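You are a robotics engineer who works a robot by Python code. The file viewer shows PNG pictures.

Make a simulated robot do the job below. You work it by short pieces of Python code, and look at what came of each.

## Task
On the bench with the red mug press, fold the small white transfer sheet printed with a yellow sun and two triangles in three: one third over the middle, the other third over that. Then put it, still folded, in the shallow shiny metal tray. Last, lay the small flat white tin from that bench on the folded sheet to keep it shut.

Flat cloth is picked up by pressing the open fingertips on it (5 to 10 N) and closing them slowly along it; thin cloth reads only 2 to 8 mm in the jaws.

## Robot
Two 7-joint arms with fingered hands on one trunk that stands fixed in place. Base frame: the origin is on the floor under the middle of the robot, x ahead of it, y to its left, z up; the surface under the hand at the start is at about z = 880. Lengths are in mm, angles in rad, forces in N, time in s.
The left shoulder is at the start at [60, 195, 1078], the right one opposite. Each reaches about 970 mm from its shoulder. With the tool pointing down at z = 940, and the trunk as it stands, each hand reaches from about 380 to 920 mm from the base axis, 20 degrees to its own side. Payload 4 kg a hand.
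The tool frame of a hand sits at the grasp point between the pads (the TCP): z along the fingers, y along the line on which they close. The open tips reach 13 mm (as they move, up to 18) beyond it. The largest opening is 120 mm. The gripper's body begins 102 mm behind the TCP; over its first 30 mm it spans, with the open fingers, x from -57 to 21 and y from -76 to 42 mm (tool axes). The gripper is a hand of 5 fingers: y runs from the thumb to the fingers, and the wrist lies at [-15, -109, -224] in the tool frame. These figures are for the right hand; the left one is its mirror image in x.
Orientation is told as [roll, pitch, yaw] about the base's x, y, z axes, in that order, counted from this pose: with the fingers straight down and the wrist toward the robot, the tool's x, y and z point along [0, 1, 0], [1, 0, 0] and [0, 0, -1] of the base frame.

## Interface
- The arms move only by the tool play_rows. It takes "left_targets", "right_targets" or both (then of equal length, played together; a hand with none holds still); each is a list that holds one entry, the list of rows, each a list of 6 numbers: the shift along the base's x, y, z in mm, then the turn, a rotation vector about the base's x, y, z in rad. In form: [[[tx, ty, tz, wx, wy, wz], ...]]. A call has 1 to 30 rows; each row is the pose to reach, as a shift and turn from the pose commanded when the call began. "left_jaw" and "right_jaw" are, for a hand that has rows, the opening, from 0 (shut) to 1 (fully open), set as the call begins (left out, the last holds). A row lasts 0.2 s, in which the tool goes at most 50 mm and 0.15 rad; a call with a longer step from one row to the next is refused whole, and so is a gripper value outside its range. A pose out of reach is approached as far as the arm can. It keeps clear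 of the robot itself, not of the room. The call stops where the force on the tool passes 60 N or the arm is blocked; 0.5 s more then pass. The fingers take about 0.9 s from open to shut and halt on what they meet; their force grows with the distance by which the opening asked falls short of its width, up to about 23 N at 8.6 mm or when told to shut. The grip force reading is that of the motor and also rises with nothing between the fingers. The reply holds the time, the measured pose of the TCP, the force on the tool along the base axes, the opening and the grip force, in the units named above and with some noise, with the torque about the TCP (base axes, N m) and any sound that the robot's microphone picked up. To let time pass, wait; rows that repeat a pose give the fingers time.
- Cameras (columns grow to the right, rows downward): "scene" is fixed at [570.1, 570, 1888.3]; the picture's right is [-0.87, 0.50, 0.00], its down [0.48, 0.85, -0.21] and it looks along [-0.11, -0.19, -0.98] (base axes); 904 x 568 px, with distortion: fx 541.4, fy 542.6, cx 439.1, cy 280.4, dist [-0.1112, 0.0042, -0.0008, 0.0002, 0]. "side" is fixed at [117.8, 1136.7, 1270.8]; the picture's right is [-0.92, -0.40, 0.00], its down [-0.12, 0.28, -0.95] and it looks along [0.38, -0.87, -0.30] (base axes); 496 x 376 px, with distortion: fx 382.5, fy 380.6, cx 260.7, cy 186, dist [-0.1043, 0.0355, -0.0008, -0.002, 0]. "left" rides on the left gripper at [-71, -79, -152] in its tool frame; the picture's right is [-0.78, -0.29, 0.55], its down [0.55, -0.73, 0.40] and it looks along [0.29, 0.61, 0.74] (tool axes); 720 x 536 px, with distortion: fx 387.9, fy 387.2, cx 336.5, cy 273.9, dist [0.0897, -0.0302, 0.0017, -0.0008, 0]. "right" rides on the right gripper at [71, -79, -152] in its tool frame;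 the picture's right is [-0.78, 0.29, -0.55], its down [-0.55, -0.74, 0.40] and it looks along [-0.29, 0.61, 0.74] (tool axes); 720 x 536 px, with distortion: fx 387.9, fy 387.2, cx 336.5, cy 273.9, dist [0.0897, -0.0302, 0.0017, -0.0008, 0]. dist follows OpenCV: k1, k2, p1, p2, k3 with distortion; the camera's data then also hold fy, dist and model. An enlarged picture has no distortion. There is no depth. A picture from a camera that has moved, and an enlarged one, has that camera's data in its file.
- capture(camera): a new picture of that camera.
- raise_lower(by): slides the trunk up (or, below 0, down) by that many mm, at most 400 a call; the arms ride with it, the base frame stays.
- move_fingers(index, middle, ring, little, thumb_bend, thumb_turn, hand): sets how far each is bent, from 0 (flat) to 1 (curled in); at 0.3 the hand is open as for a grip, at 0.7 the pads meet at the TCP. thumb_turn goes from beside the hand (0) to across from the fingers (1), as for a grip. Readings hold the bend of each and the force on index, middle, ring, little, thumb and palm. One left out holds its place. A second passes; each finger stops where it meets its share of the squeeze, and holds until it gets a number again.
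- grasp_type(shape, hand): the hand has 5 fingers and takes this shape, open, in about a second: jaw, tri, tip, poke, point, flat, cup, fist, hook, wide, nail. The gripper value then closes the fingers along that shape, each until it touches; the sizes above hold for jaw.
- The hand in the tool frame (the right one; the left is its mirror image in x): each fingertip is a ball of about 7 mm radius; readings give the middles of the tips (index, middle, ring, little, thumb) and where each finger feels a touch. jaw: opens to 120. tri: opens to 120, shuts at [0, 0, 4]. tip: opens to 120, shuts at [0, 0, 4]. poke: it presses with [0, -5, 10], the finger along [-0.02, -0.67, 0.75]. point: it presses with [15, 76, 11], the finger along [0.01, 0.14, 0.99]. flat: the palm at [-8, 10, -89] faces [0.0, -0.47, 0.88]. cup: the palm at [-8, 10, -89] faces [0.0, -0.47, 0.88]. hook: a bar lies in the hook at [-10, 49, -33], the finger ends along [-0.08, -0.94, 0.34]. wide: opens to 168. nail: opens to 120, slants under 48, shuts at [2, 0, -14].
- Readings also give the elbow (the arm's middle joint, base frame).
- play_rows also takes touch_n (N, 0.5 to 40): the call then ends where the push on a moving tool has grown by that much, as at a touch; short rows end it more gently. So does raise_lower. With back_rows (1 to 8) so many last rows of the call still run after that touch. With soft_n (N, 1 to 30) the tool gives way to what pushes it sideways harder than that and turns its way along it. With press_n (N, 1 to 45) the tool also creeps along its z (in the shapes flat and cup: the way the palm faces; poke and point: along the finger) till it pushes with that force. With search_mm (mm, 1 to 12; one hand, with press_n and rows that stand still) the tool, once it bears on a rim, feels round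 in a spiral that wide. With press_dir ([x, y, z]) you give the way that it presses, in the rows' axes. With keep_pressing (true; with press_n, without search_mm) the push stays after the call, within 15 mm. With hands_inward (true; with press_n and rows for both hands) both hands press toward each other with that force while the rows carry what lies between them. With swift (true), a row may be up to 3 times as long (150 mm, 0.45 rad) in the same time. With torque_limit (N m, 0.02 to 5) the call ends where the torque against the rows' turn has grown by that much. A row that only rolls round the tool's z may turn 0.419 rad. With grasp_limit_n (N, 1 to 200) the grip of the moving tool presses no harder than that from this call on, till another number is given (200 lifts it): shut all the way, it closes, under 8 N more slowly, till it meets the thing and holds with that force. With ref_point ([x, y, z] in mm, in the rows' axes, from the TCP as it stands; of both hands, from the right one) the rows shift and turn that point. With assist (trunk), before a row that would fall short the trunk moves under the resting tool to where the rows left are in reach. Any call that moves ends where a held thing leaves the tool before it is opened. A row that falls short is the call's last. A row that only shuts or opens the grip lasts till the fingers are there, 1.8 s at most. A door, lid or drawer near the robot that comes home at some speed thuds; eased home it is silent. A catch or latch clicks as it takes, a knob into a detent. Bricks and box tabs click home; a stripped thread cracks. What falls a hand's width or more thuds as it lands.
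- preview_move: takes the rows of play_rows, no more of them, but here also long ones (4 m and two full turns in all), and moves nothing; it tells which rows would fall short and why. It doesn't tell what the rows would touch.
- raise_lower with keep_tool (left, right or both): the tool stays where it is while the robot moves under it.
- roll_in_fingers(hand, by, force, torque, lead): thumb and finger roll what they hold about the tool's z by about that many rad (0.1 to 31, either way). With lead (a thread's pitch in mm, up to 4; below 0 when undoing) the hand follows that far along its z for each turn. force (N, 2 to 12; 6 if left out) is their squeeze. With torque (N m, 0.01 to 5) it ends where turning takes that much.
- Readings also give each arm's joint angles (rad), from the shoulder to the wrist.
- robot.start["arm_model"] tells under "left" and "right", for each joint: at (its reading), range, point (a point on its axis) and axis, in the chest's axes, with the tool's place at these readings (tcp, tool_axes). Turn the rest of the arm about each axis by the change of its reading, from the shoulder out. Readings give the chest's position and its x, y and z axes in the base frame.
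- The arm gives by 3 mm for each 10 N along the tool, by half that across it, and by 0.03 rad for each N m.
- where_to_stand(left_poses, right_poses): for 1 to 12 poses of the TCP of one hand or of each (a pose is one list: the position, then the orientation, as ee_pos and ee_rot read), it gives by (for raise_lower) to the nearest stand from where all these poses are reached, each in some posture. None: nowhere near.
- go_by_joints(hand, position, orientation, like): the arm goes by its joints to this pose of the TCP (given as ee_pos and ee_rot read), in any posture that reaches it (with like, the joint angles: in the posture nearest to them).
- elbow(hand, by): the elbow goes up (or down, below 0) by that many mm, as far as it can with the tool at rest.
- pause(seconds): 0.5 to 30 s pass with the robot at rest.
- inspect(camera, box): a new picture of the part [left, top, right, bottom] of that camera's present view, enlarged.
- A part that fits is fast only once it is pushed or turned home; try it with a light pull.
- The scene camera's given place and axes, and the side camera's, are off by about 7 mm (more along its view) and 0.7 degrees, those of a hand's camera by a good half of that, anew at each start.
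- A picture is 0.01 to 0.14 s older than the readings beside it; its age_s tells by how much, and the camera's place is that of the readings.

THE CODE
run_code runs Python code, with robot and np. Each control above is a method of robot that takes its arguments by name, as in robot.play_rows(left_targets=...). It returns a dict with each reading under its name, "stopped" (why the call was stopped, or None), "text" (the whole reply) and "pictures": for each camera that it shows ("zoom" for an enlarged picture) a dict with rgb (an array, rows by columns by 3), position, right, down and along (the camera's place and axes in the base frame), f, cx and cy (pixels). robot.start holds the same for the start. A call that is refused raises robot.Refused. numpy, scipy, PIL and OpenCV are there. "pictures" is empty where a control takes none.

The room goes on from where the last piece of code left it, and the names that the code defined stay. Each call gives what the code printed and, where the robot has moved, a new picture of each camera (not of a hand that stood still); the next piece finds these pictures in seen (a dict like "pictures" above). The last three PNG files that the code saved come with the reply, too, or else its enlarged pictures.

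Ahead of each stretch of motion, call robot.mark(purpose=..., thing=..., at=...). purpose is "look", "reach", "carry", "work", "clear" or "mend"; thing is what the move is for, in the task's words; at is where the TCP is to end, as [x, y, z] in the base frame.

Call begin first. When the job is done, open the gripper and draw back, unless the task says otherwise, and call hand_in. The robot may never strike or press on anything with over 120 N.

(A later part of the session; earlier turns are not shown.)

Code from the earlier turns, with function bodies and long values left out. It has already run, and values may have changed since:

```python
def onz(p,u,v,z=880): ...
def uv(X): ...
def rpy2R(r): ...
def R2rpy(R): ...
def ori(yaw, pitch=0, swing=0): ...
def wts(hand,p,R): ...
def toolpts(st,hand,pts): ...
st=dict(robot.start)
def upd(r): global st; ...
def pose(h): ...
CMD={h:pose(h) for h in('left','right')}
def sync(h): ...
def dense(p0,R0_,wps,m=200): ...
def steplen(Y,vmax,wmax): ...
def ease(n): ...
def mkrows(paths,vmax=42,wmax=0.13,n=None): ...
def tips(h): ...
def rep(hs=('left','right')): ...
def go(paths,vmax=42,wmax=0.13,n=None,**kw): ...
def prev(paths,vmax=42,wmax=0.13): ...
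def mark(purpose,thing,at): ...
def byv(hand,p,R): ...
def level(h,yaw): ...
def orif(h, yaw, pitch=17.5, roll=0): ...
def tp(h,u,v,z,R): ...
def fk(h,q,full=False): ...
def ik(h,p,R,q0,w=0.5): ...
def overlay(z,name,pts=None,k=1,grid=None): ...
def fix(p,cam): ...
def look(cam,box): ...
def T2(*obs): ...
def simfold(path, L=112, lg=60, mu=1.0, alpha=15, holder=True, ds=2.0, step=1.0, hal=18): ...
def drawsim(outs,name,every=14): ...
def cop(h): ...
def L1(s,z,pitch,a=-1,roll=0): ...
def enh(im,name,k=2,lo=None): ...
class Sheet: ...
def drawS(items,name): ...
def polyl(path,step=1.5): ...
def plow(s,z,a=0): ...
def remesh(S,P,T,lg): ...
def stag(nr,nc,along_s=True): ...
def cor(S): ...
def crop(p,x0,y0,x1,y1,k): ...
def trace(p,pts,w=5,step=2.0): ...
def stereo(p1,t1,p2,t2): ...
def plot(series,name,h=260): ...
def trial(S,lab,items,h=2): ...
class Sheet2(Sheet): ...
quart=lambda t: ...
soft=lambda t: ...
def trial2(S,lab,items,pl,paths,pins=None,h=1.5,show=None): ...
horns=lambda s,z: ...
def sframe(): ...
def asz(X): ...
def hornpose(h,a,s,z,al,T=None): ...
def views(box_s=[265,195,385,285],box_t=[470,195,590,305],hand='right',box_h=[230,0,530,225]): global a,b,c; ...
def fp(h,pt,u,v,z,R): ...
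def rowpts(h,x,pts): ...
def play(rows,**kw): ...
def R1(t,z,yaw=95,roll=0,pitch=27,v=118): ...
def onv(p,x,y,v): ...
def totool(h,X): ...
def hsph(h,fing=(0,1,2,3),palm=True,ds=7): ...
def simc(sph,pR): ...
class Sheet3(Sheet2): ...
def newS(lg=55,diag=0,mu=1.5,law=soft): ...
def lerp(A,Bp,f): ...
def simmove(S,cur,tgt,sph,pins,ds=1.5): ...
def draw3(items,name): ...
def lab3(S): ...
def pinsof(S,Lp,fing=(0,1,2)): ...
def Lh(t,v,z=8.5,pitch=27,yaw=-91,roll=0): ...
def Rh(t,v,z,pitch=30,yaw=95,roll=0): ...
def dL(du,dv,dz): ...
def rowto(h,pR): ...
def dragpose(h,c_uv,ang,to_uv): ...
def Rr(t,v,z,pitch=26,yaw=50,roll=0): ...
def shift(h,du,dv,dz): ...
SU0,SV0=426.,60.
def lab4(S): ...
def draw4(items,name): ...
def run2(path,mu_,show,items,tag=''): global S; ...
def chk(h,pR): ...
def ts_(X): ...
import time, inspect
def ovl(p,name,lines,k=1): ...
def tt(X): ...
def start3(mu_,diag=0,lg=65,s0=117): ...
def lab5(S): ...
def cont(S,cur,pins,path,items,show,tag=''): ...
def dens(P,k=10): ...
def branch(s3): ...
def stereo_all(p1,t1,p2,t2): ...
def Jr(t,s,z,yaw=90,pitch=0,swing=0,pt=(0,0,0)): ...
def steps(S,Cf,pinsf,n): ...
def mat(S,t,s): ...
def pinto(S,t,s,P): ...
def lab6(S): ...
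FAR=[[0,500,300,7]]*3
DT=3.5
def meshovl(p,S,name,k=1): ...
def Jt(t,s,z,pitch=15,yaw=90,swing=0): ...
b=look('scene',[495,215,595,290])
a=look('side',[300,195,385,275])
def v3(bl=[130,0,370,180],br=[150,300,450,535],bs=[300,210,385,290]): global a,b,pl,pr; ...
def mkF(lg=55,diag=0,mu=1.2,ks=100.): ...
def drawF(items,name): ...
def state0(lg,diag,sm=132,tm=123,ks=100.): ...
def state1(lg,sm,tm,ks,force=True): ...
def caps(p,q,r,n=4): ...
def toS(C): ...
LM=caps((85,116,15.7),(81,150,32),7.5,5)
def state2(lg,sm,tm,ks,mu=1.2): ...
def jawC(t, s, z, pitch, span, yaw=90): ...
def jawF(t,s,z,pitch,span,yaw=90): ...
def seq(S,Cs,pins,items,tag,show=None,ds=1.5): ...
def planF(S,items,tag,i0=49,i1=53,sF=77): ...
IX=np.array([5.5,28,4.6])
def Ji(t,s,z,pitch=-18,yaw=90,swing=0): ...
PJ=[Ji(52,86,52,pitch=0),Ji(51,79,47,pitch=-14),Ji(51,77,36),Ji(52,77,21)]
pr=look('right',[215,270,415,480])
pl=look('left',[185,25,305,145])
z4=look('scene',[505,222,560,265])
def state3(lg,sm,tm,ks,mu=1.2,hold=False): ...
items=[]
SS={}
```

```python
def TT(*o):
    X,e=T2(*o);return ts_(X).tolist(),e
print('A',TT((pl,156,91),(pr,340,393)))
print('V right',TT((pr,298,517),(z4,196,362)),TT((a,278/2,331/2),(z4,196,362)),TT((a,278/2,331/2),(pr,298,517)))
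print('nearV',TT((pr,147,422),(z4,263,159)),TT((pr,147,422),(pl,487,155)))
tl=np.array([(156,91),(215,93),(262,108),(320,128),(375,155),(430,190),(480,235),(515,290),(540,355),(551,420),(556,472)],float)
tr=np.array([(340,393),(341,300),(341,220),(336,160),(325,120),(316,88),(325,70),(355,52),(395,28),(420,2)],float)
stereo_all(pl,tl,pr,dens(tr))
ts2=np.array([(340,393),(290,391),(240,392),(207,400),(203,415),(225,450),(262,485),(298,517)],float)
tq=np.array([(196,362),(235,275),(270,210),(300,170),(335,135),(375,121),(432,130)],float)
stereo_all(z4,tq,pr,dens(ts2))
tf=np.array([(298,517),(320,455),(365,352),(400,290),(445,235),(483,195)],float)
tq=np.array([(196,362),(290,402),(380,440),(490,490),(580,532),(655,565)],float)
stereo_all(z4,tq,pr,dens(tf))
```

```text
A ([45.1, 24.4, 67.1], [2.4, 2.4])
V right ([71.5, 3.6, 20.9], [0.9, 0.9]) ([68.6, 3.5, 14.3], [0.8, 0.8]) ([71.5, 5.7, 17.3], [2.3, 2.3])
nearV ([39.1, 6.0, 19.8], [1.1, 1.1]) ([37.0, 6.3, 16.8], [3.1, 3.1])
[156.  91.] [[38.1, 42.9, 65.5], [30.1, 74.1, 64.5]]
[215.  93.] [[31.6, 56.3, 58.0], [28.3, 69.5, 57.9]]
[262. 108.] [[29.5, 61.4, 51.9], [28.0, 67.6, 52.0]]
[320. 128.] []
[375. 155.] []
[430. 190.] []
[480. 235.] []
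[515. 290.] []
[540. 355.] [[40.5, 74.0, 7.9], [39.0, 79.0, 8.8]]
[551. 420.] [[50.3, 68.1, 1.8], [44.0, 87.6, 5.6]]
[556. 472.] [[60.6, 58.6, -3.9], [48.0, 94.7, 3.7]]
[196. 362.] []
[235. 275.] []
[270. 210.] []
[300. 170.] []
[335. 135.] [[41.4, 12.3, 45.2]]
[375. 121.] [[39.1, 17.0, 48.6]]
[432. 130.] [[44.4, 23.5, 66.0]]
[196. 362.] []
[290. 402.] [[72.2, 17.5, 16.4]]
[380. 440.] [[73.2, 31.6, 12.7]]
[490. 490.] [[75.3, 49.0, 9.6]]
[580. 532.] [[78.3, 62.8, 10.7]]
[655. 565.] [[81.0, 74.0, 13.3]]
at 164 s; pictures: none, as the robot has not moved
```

```python
def leftC(t,s,z,up=0):
    return np.array([[t,s,z,7.3],[t-2,s+12,z+9,7.3],[t+21,s-11,z+7+up,7.5],[t+19,s+3,z+14+up,7.5]])
def state4(lg,ks,diag=0,mu=1.2):
    S=mkF(lg,diag,ks=ks,mu=mu)
    pb=[S.pin(67.5-75,126),pinto(S,7.5,126,[67.5,126,0]),S.pin(42-75,126),S.pin(55-75,78)]
    obs_=[((150,0),(45,24,67)),((150,37.5),(30,45,42)),((150,75),(37,74,11)),((150,104),(46,97,3)),((112.5,0),(46,10,39)),((75,0),(73,4,17)),((37.5,0),(35,5,17)),((75,37.5),(75,38,9)),((93.75,75),(80,75,15)),((112.5,75),(62,76,15)),((93.75,150),(88,148,9)),((123,132),(63,126,1))]
    m0=[mat(S,*m) for m,_ in obs_]
    steps(S,lambda f:FAR,lambda f:pb+[pinto(S,*m,x0*(1-f)+f*(np.array(x)+[DT,0,0])) for (m,x),x0 in zip(obs_,m0)],40)
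    l=np.linalg.norm(S.X[S.E[:,0]]-S.X[S.E[:,1]],axis=1)-S.l0
    return S,np.sqrt((l**2).mean())
items=[];S4={}
for dg in (0,1,2):
    S,e=state4(45,15,dg);S4[dg]=S;items.append((f'd{dg} e{e:.2f} '+lab6(S),S.X.copy(),S.E,np.array(FAR,float)));print(items[-1][0])
drawF(items,'a.png')
for dg in (0,1): meshovl(pr,S4[dg],'bc'[dg]+'.png')
```

```text
d0 e0.57 F0.00 (48,24,67) (33,45,41) (40,73,12) (49,106,0) (36,140,0) (67,4,33) (78,40,28) (84,75,15) (92,110,12) (91,148,9)
d1 e0.40 F0.00 (48,24,66) (33,45,41) (40,73,11) (47,103,6) (38,138,1) (66,5,32) (75,41,27) (83,74,15) (90,110,9) (91,148,9)
d2 e0.43 F0.00 (48,24,66) (33,45,41) (40,73,11) (45,103,0) (37,139,5) (67,5,33) (77,41,27) (83,75,15) (89,111,11) (91,148,9)
at 164 s; pictures: a.png, b.png, c.png
```

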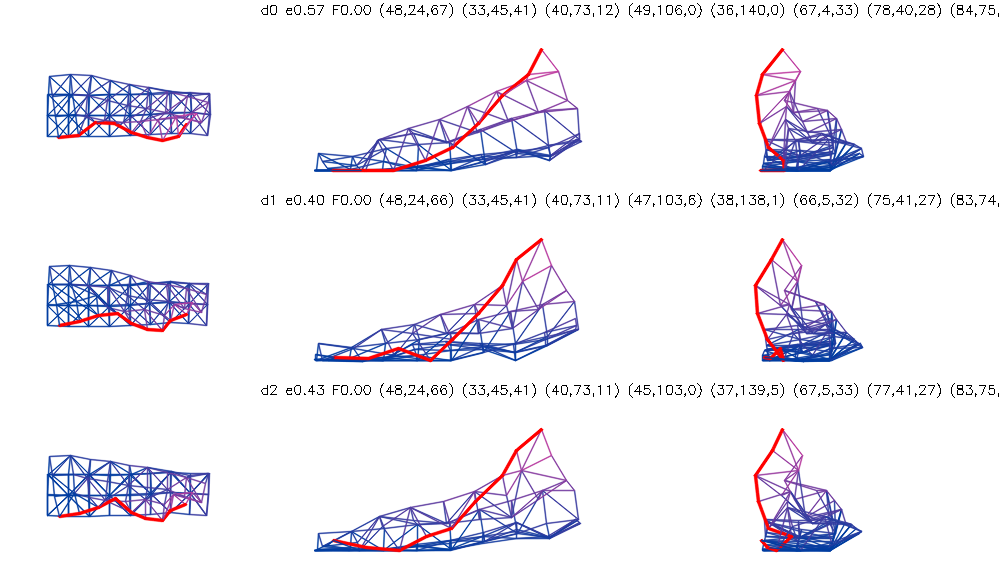

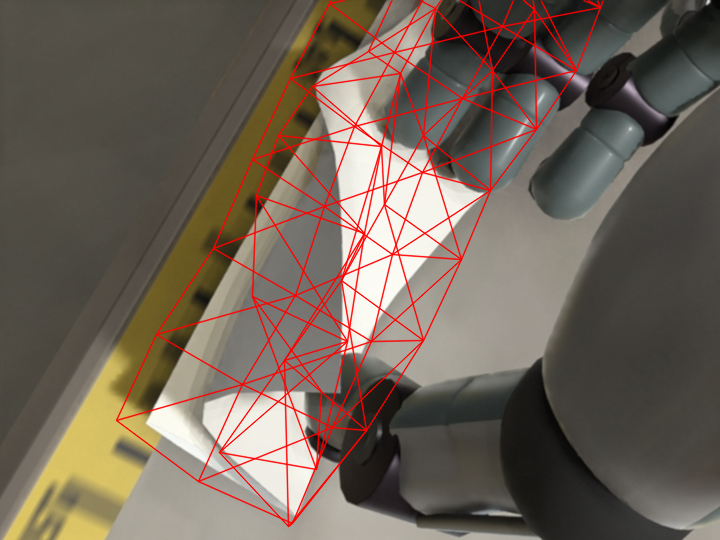

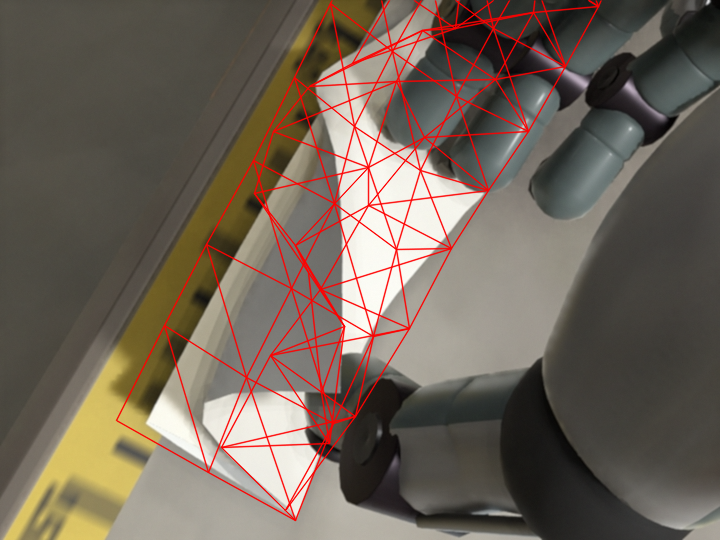

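```python
sync('left')
PLf=[shift('left',-5,-8,17),shift('left',-5,-8,34)]
PJ=[Ji(52,77,27),Ji(53,77,37,pitch=-14)]
mark('mend','transfer sheet',PJ[-1][0])
r=go({'left':PLf,'right':PJ},vmax=6,wmax=.05)
rep(['right','left']);print(st['left_fingertips'],st['left_bend']);v3()
```

```text
t 166.3 stopped None
right uvz [485.1 111.1 929.2] rot [-0.001, 0.24, 2.359] F [ 0.2 -1.2  1. ] open 39.5 ff [0.1, 0.0, 0.0, 0.1, 0.0, 0.0]
   tips [[478.6, 135.8, 917.7], [495.9, 135.3, 919.3], [511.7, 138.3, 922.2], [526.9, 145.2, 937.2], [485.4, 82.9, 932.1]]
left uvz [509.  291.3 877.8] rot [0.465, -0.161, -0.833] F [0.4 0.8 0.5] open 195.1 ff [0.0, 0.0, 0.1, 0.0, 0.0, 0.0]
   tips [[490.1, 191.4, 900.8], [504.7, 169.3, 917.8], [526.0, 184.0, 925.2], [537.7, 206.2, 952.8], [372.2, 366.1, 897.4]]
[[-9.6, 103.1, -12.2], [10.3, 126.9, -17.1], [33.1, 112.6, -16.7], [56.5, 94.6, -39.5], [-111.7, -64.2, -89.9]] [0.1, 0.01, 0.03, 0.0, 0.0, 0.0]
at 166 s; pictures: scene, right, left, side, b.png, a.png, c.png
```

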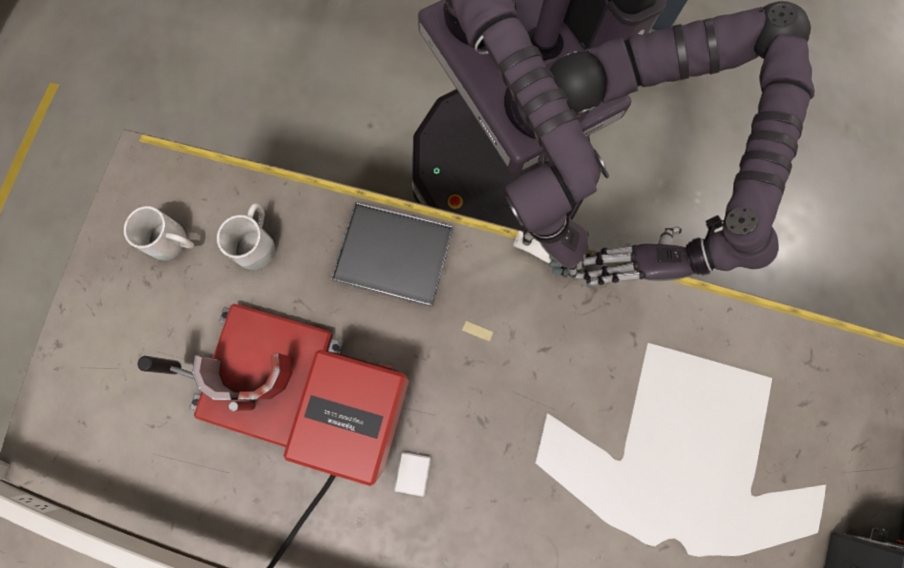

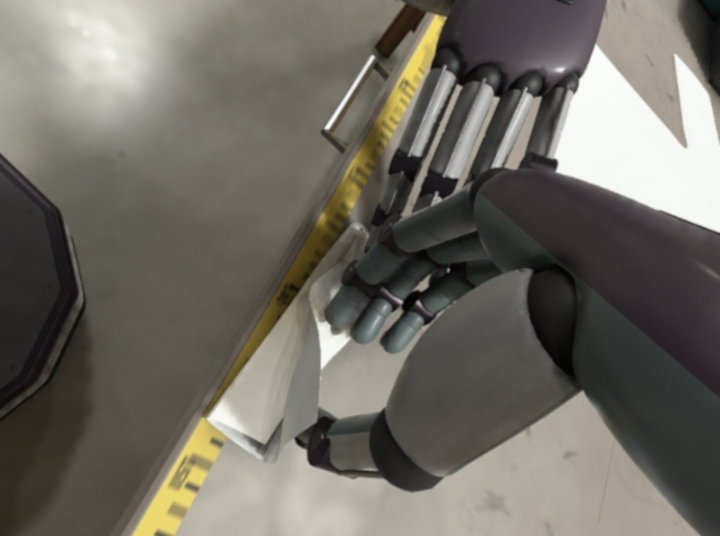

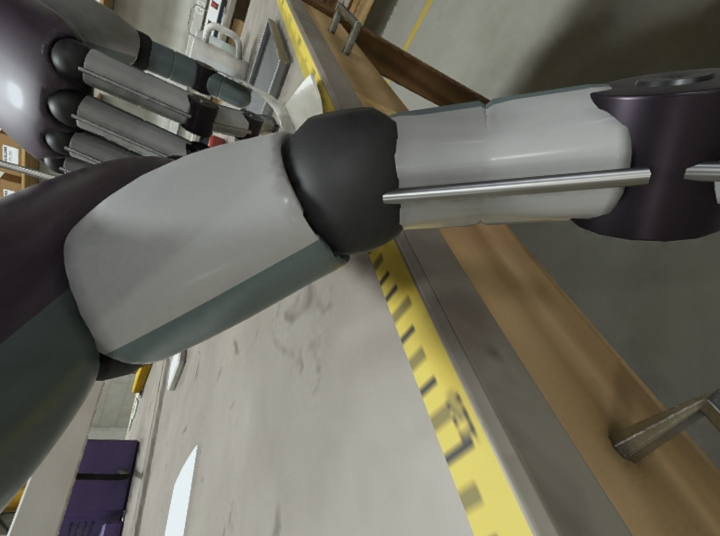

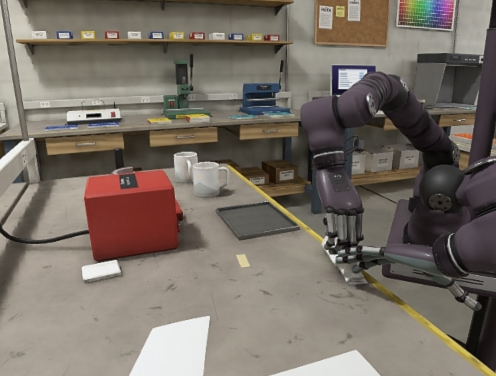

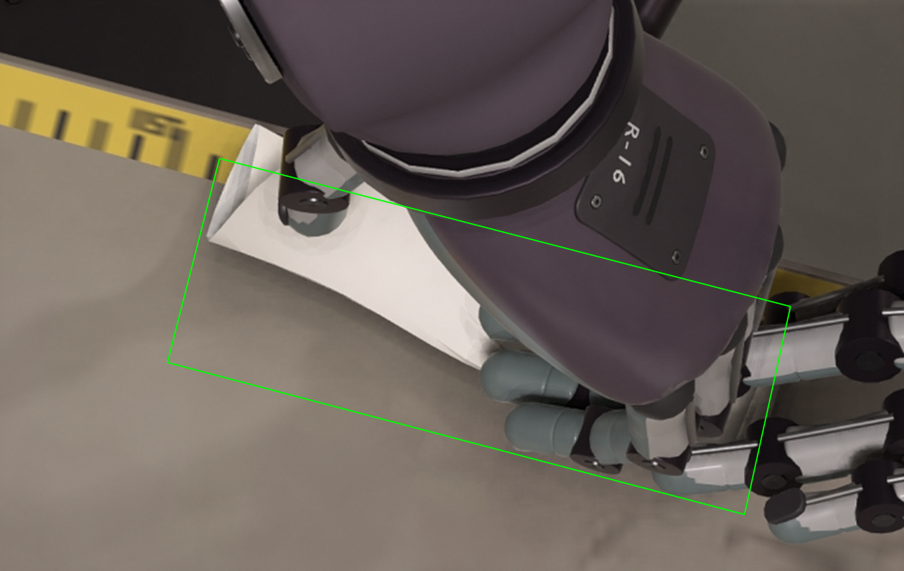

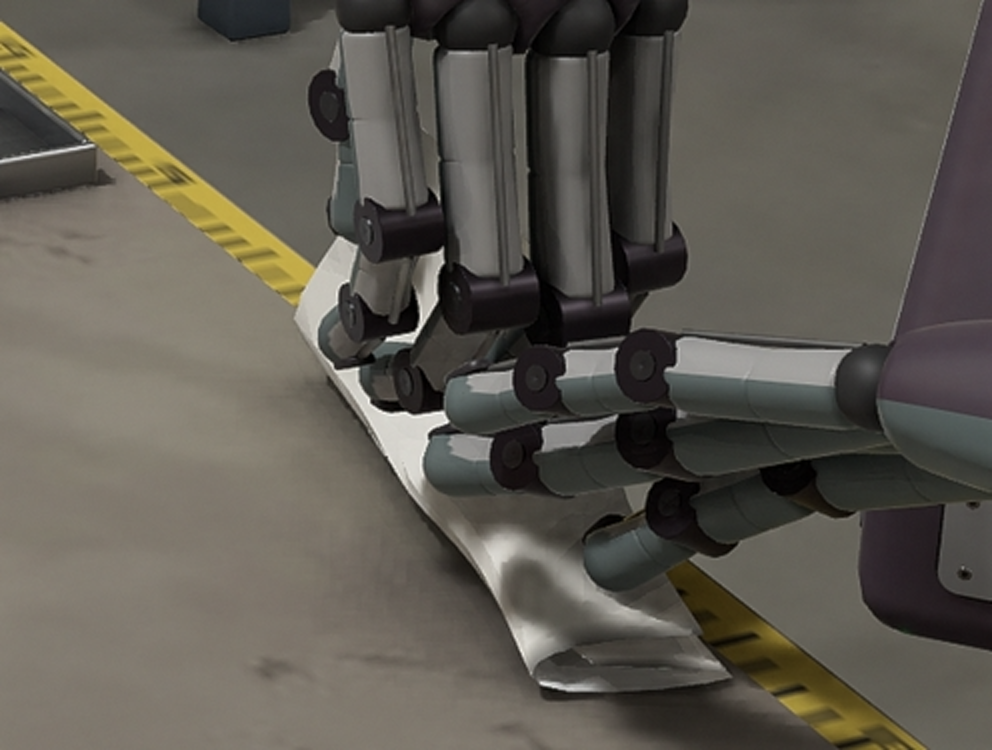

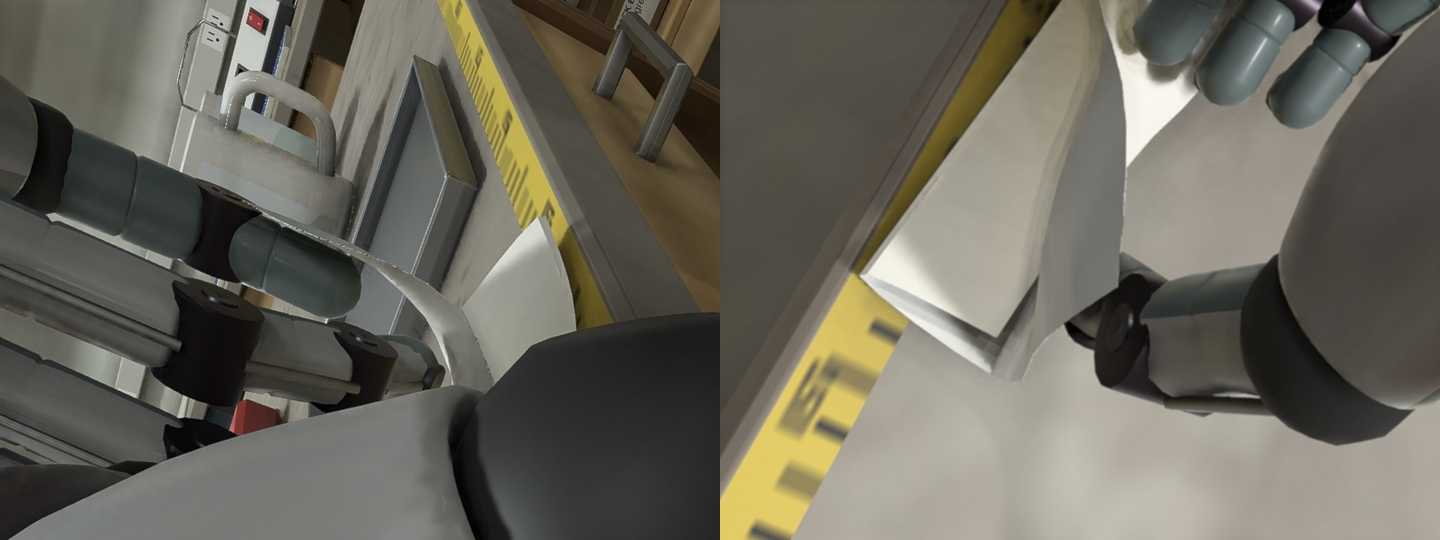

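```python
z5=look('side',[325,245,380,293]);overlay(z5,'a.png',pts=[],k=2)
pr=look('right',[195,200,415,475]);overlay(pr,'b.png',pts=[])
pl=look('left',[195,55,335,150]);overlay(pl,'c.png',pts=[])
```

```text
at 166 s; pictures: a.png, b.png, c.png
```

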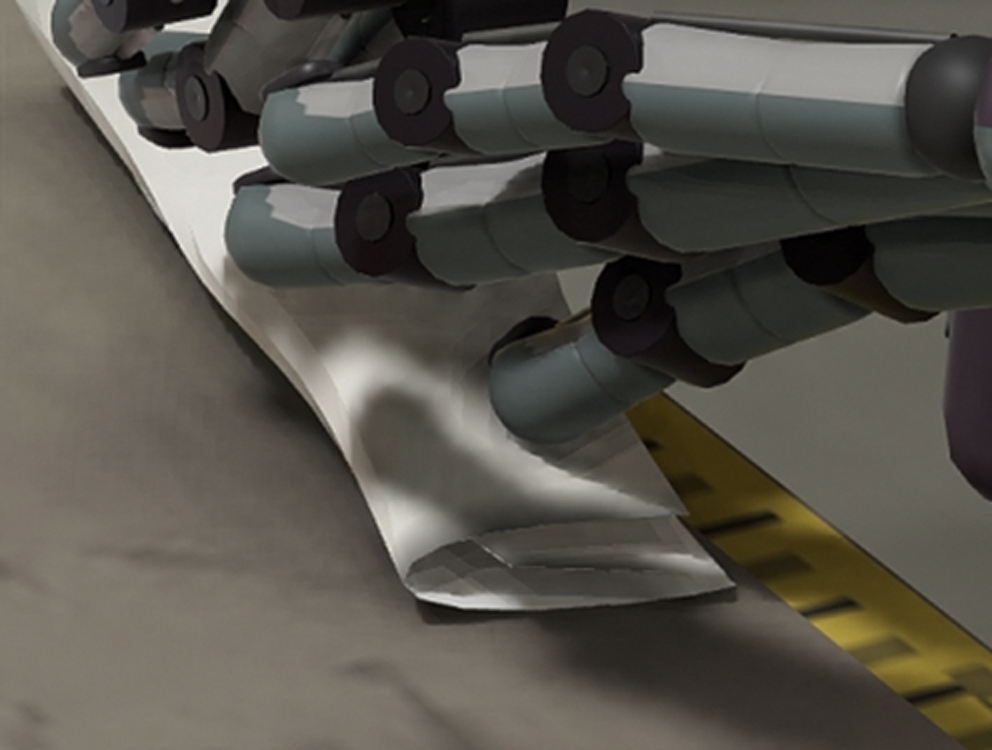

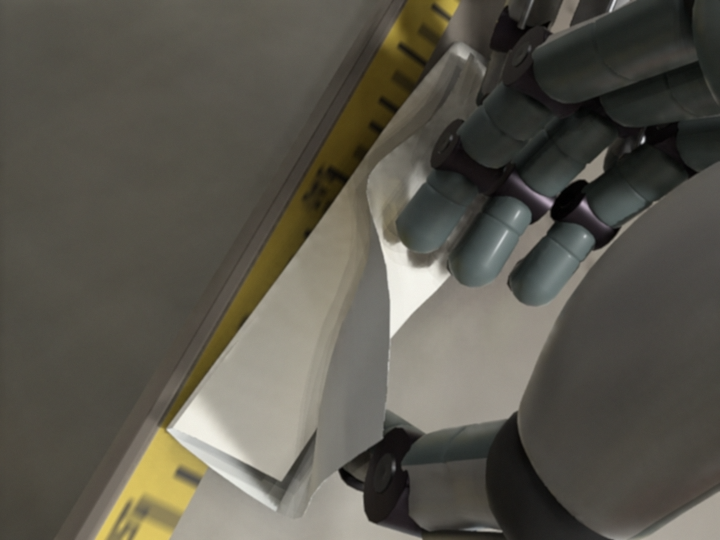

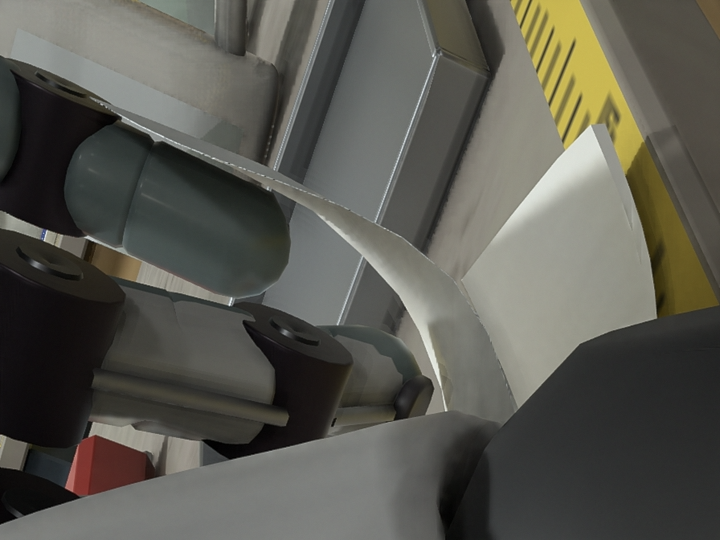

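```python
for nm,q in dict(nearV=(735,587),farV=(405,580),c2=(688,515),c1=(510,567),top=(500,530)).items():
    print(nm,[ts_(onv(z5,q[0]/2,q[1]/2,SV0+s_)).tolist() for s_ in (145,150,155)])
print('nearV right',TT((pr,167,430),(b,256,124)),TT((pr,167,430),(pl,592,124)),TT((b,256,124),(pl,592,124)))
print('V right',TT((pr,280,513),(b,208,238)),TT((a,293/2,318/2),(b,208,238)))
print('nearV left',TT((pr,458,42),(z5,735/2,587/2)),'c2',TT((pr,470,55),(z5,688/2,515/2)))
z4=look('scene',[545,240,600,285]);overlay(z4,'b.png',pts=[])
z6=look('right',[290,200,390,320]);overlay(z6,'a.png',pts=[])
for x,y in [(208,238),(280,266),(345,294),(420,335),(482,368)]: print([ts_(uv(onz(b,x,y,z))).tolist() for z in (890,900)])
```

```text
nearV [[39.5, 145.0, -4.4], [43.6, 150.0, -0.5], [47.7, 155.0, 3.4]]
farV [[89.3, 145.0, 7.9], [92.9, 150.0, 11.7], [96.5, 155.0, 15.4]]
c2 [[47.8, 145.0, 7.8], [51.8, 150.0, 11.6], [55.9, 155.0, 15.3]]
c1 [[74.0, 145.0, 6.3], [77.7, 150.0, 10.1], [81.5, 155.0, 13.8]]
top [[75.9, 145.0, 11.9], [79.7, 150.0, 15.7], [83.4, 155.0, 19.4]]
nearV right ([32.0, 6.8, 17.7], [0.7, 0.7]) ([30.3, 7.0, 12.9], [2.7, 2.7]) ([28.8, 6.2, 11.9], [1.1, 1.1])
V right ([65.6, 1.9, 21.5], [0.7, 0.7]) ([63.3, 1.7, 16.0], [0.5, 0.5])
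nearV left ([52.6, 156.0, 5.1], [3.2, 3.2]) c2 ([55.9, 149.8, 12.5], [3.3, 3.3])
[[61.9, 1.9, 10.0], [65.1, 1.3, 20.0]]
[[64.3, 21.2, 10.0], [67.4, 20.4, 20.0]]
[[67.1, 38.8, 10.0], [70.2, 37.8, 20.0]]
[[72.5, 59.6, 10.0], [75.6, 58.4, 20.0]]
[[76.8, 76.6, 10.0], [79.8, 75.2, 20.0]]
at 166 s; pictures: b.png, a.png
```

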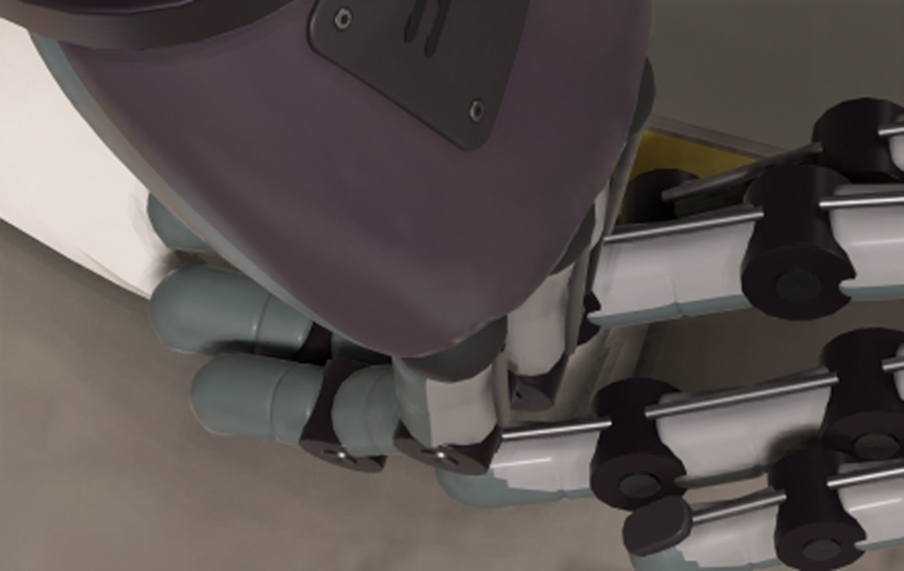

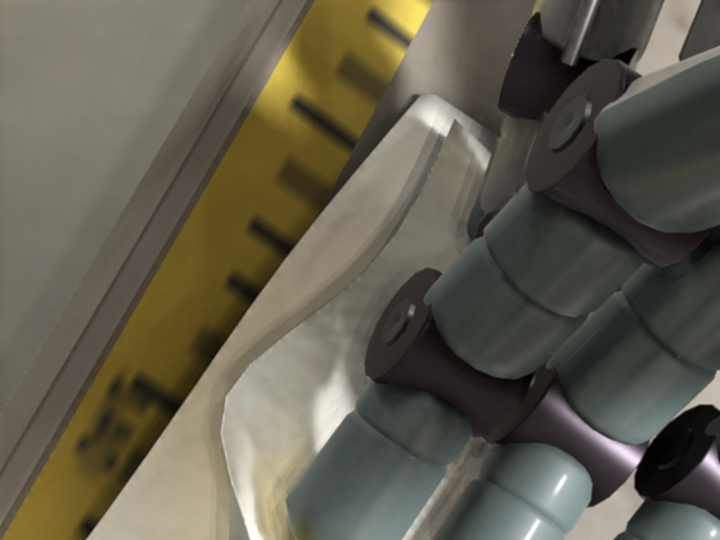

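```python
sync('left')
PLf=[shift('left',1.5,0,-8),shift('left',2,0,-18)]
mark('mend','transfer sheet',PLf[-1][0])
r=go({'left':PLf},vmax=6,wmax=.05)
rep(['left','right']);print(st['left_fingertips'],st['left_bend'])
z5=look('side',[310,225,385,293]);overlay(z5,'a.png',pts=[],k=2)
pr=look('right',[195,200,415,475]);overlay(pr,'b.png',pts=[])
```

```text
t 167.8 stopped None
left uvz [509.8 290.5 862. ] rot [0.463, -0.171, -0.834] F [0.4 0.7 2.9] open 196.9 ff [0.0, 0.0, 0.0, 0.0, 0.0, 0.0]
   tips [[491.4, 188.6, 888.8], [504.1, 167.7, 904.5], [526.8, 183.6, 910.5], [538.7, 206.1, 937.8], [373.2, 365.7, 881.2]]
right uvz [485.1 111.  928.8] rot [-0.001, 0.24, 2.359] F [ 0.  -0.1 -0.2] open 39.5 ff [0.1, 0.1, 0.0, 0.0, 0.0, 0.0]
   tips [[478.5, 135.8, 917.3], [495.6, 136.7, 917.3], [511.6, 138.2, 921.8], [526.9, 145.1, 936.8], [485.4, 82.8, 931.7]]
[[-8.0, 105.7, -14.0], [9.6, 128.3, -18.6], [33.1, 112.6, -16.7], [56.5, 94.6, -39.5], [-111.7, -64.2, -89.9]] [0.09, 0.0, 0.03, 0.0, 0.0, 0.0]
at 168 s; pictures: scene, left, side, a.png, b.png
```

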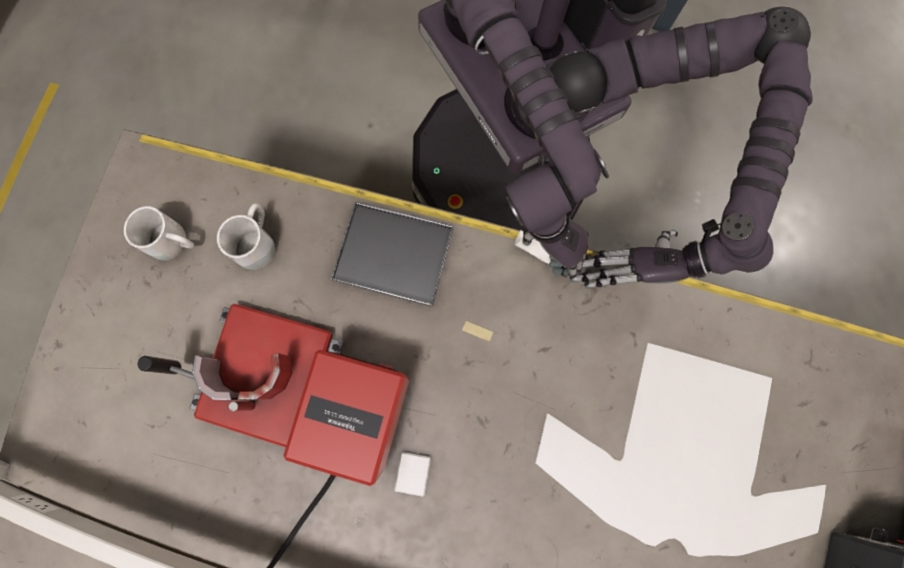

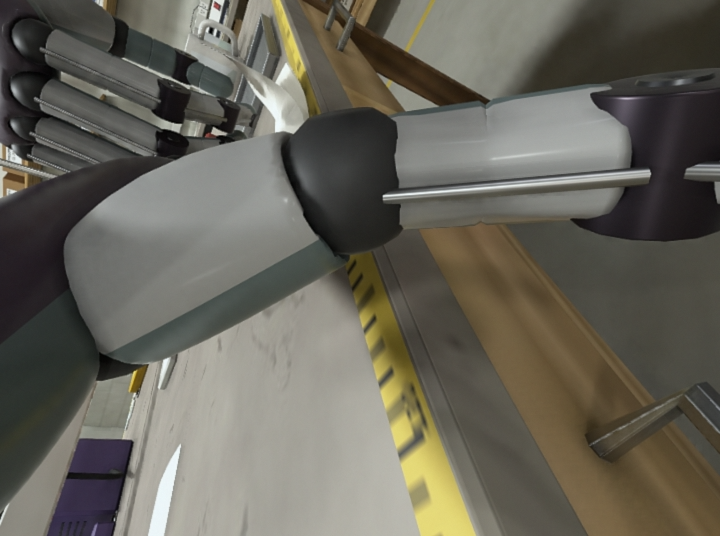

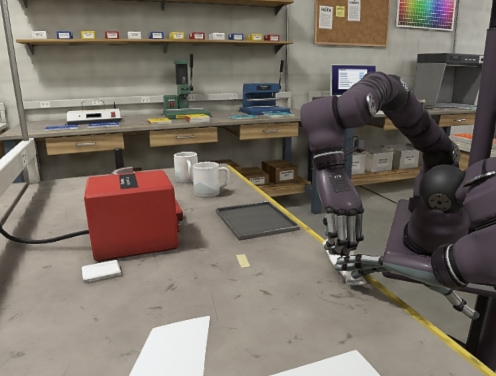

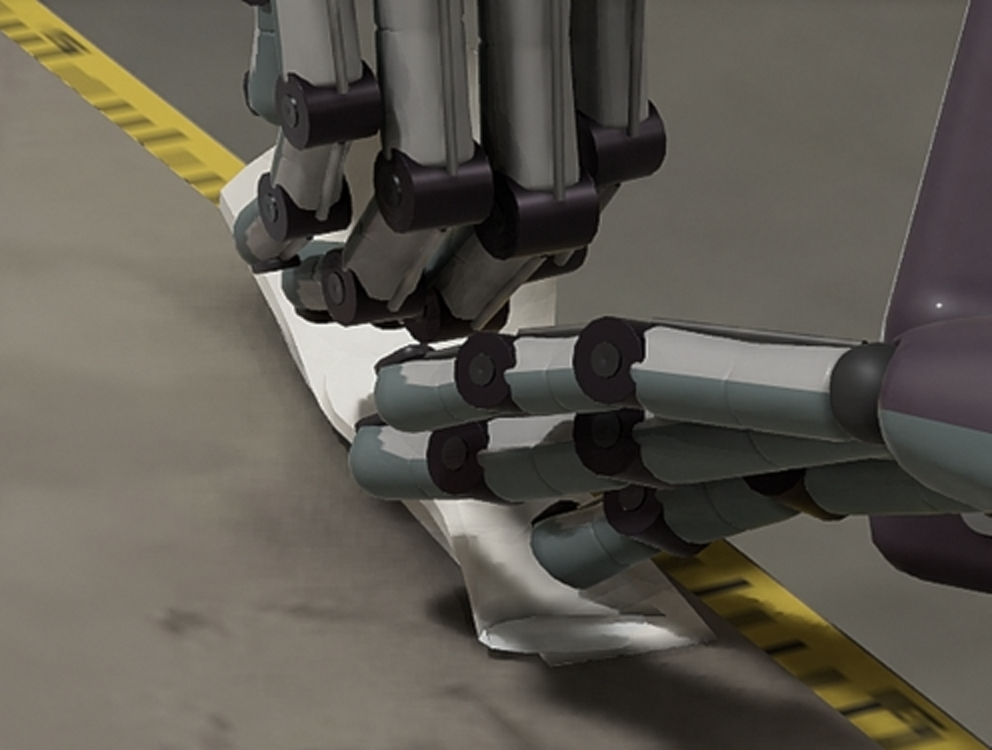

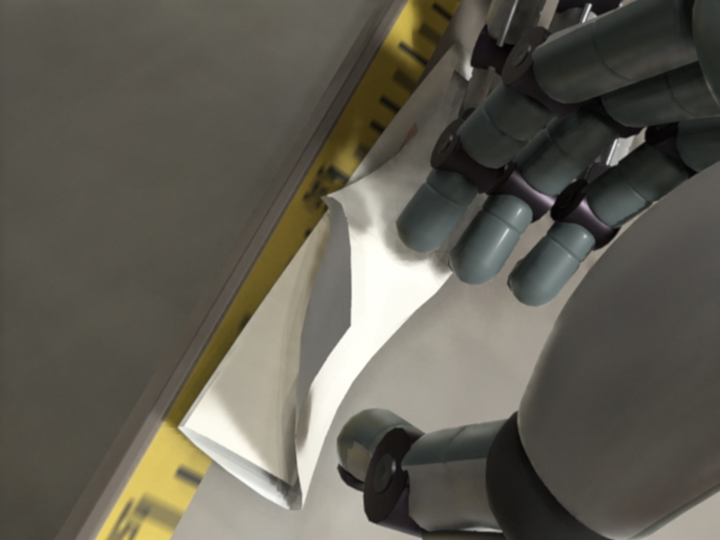

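```python
pl=look('left',[195,30,335,150]);overlay(pl,'c.png',pts=[])
z4=look('scene',[505,218,565,268]);overlay(z4,'b.png',pts=[])
z5=look('side',[340,262,378,292]);overlay(z5,'a.png',pts=[],k=2)
```

```text
at 168 s; pictures: c.png, b.png, a.png
```

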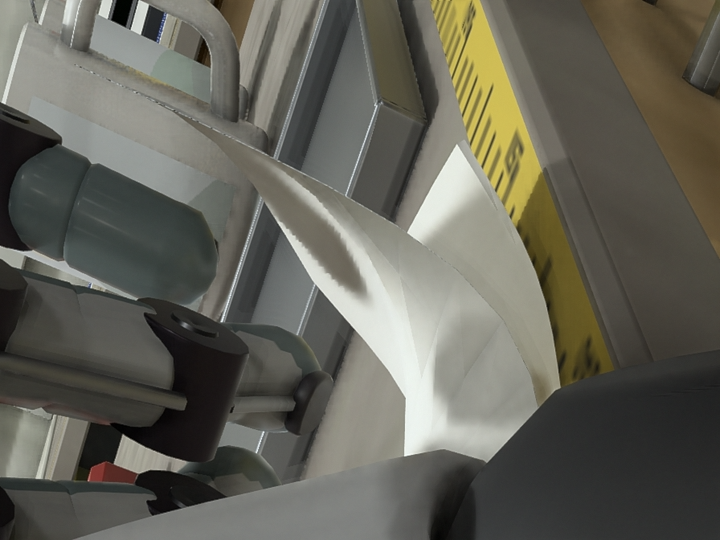

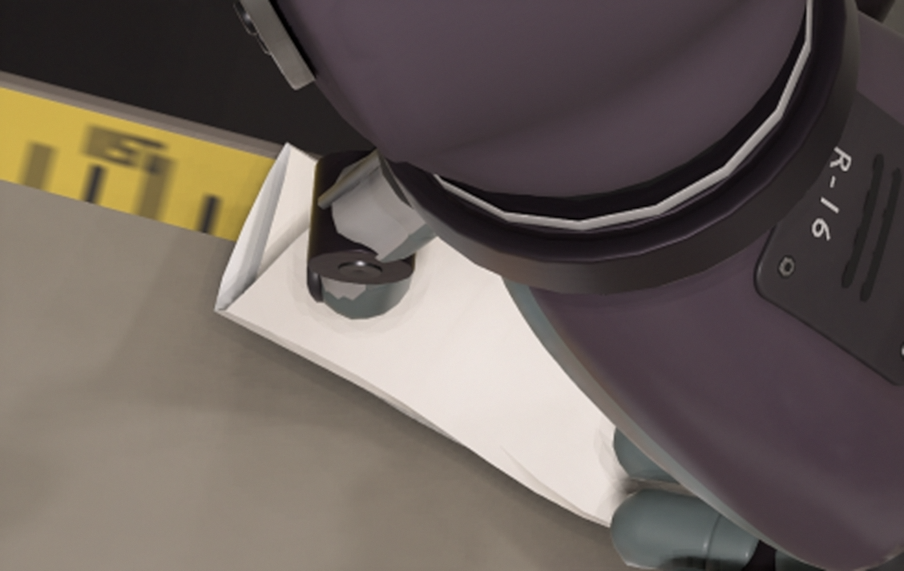

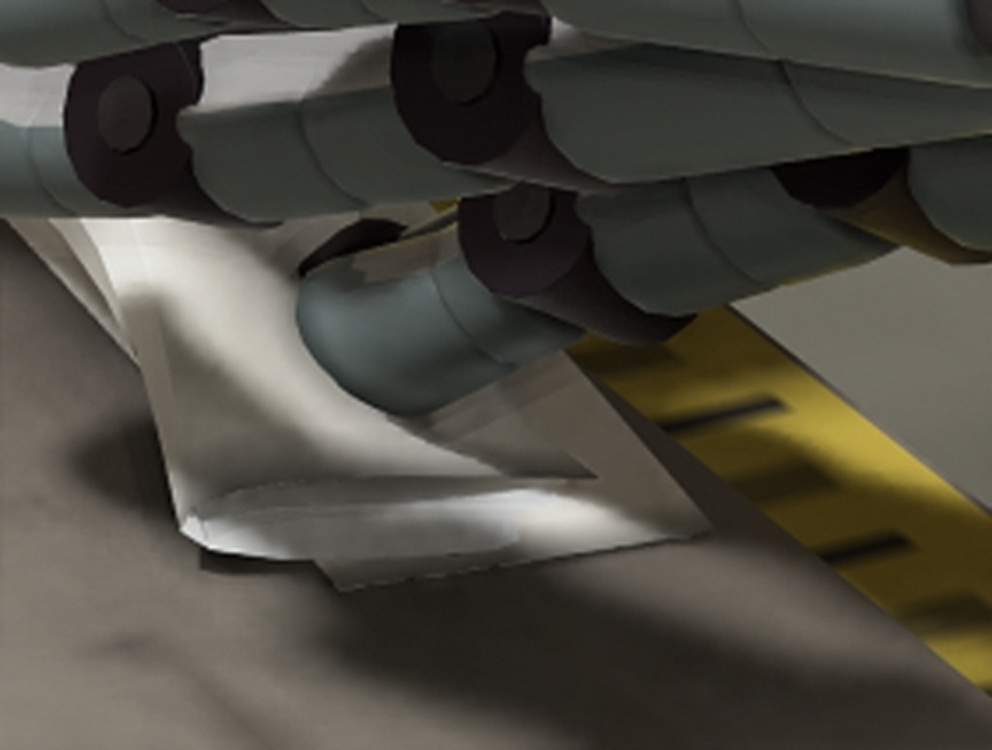

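```python
def hist(lg,ks,sm,diag=0,law=soft,yld=None,items=None,tag=''):
    S=mkF(lg,diag,ks=ks,mu=0.9);S.law=law;S.yld=None
    pb=[S.pin(67.5-75,126),pinto(S,7.5,126,[67.5,126,0])]
    pr_=[pinto(S,14,38,[61,38,0]),pinto(S,20,73,[55,73,0]),S.pin(61-75,38),S.pin(55-75,73)]
    tm=123;m1=mat(S,tm,sm);mid=np.array([67,124,22.]);end=np.array([67.5,126,1.5])
    def rec(n,C): items.append((f'{tag} {n} '+lab6(S),S.X.copy(),S.E,C));print(items[-1][0])
    C=steps(S,lambda f:FAR,lambda f:pb+pr_+[pinto(S,tm,sm,m1*(1-f)+f*mid)],16);rec('o1',C)
    steps(S,lambda f:FAR,lambda f:pb+pr_+[pinto(S,tm,sm,mid*(1-f)+f*end)],16)
    S.PL=pb+[pinto(S,tm,sm,end),S.pin(42-75,126),S.pin(52-75,100)]
    C=steps(S,lambda f:FAR,lambda f:S.PL,12);rec('o2',C)
    return S
items=[];SH2={}
t0=time.time()
for lg,ks,sm,dg in ((28,100,130,0),(22,100,130,0),(33,30,131,0),(33,30,134,1)):
    SH2[lg,ks,sm,dg]=hist(lg,ks,sm,dg,items=items,tag=f'{lg},{ks},{sm},{dg}');print(time.time()-t0)
drawF(items[1::2],'a.png')
```

```text
28,100,130,0 o1 F0.00 (88,-2,52) (81,34,52) (70,69,50) (54,103,43) (42,137,40) (93,0,1) (93,37,0) (93,75,1) (93,112,4) (89,148,12)
28,100,130,0 o2 F0.00 (-4,45,6) (13,78,5) (31,111,4) (50,143,3) (40,118,16) (31,26,45) (52,56,37) (73,85,25) (91,113,8) (91,139,19)
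1.8148853778839111
22,100,130,0 o1 F0.00 (83,-5,43) (76,31,45) (65,66,43) (52,101,39) (43,137,41) (93,0,0) (93,37,0) (93,75,0) (93,112,4) (90,148,13)
22,100,130,0 o2 F0.00 (34,12,3) (38,49,8) (41,86,16) (45,122,22) (42,113,17) (83,4,28) (88,40,18) (91,76,9) (93,112,0) (93,131,18)
4.5963616371154785
33,30,131,0 o1 F0.00 (81,-4,50) (75,32,51) (63,68,47) (49,101,37) (35,132,22) (93,0,1) (93,37,2) (93,75,4) (92,112,7) (88,148,14)
33,30,131,0 o2 F0.00 (51,0,39) (50,37,35) (47,74,27) (43,106,8) (39,140,7) (91,-1,4) (92,36,2) (93,73,0) (94,111,0) (93,148,2)
7.417562961578369
33,30,134,1 o1 F0.00 (94,-7,43) (81,27,43) (65,61,37) (50,93,27) (36,125,14) (93,0,1) (93,37,1) (93,75,3) (92,112,7) (87,148,14)
33,30,134,1 o2 F0.00 (74,-6,33) (64,28,25) (55,63,13) (47,98,2) (38,134,0) (93,0,4) (93,37,1) (93,74,0) (93,112,0) (91,148,7)
9.482792139053345
at 168 s; pictures: a.png
```

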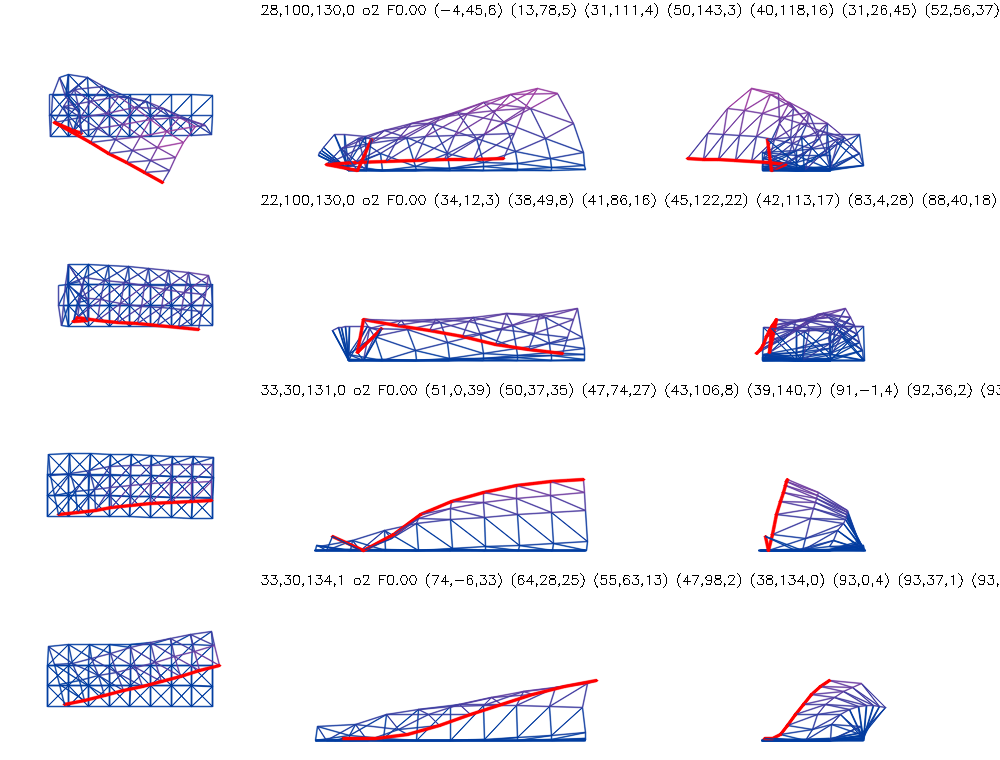

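```python
print('A',TT((pl,75,65),(pr,350,327)))
print('nearV right',TT((pr,178,428),(z4,288,143)),TT((pl,459,143),(z4,288,143)))
sync('left')
PJ=[Ji(54,66,34,pitch=-12),Ji(54,50,31,pitch=-9)]
mark('work','transfer sheet',PJ[-1][0])
r=go({'left':[shift('left',0,0,-2.5)],'right':PJ},vmax=7,wmax=.05)
rep(['right','left']);v3(br=[170,230,430,480],bl=[175,20,355,155])
```

```text
A ([38.3, 38.0, 74.5], [2.8, 2.8])
nearV right ([32.5, 8.3, 24.1], [0.7, 0.7]) ([29.3, 8.1, 15.9], [0.3, 0.3])
t 169.8 stopped None
right uvz [485.4  84.  920. ] rot [0.003, 0.154, 2.361] F [ 0.2 -0.1  0.5] open 39.5 ff [0.0, 0.0, 0.0, 0.1, 0.1, 0.0]
   tips [[478.7, 109.6, 910.7], [495.8, 110.6, 910.7], [511.8, 111.7, 915.2], [527.1, 117.3, 930.7], [485.7, 55.6, 920.5]]
left uvz [509.5 290.6 859.4] rot [0.463, -0.178, -0.829] F [0.6 1.1 4.5] open 197.7 ff [0.0, 0.0, 0.1, 0.0, 0.1, 0.0]
   tips [[491.5, 188.0, 888.1], [504.4, 168.1, 902.7], [527.0, 184.1, 908.6], [538.8, 206.8, 935.8], [372.5, 365.2, 878.1]]
at 170 s; pictures: scene, right, side, b.png, a.png, c.png
```

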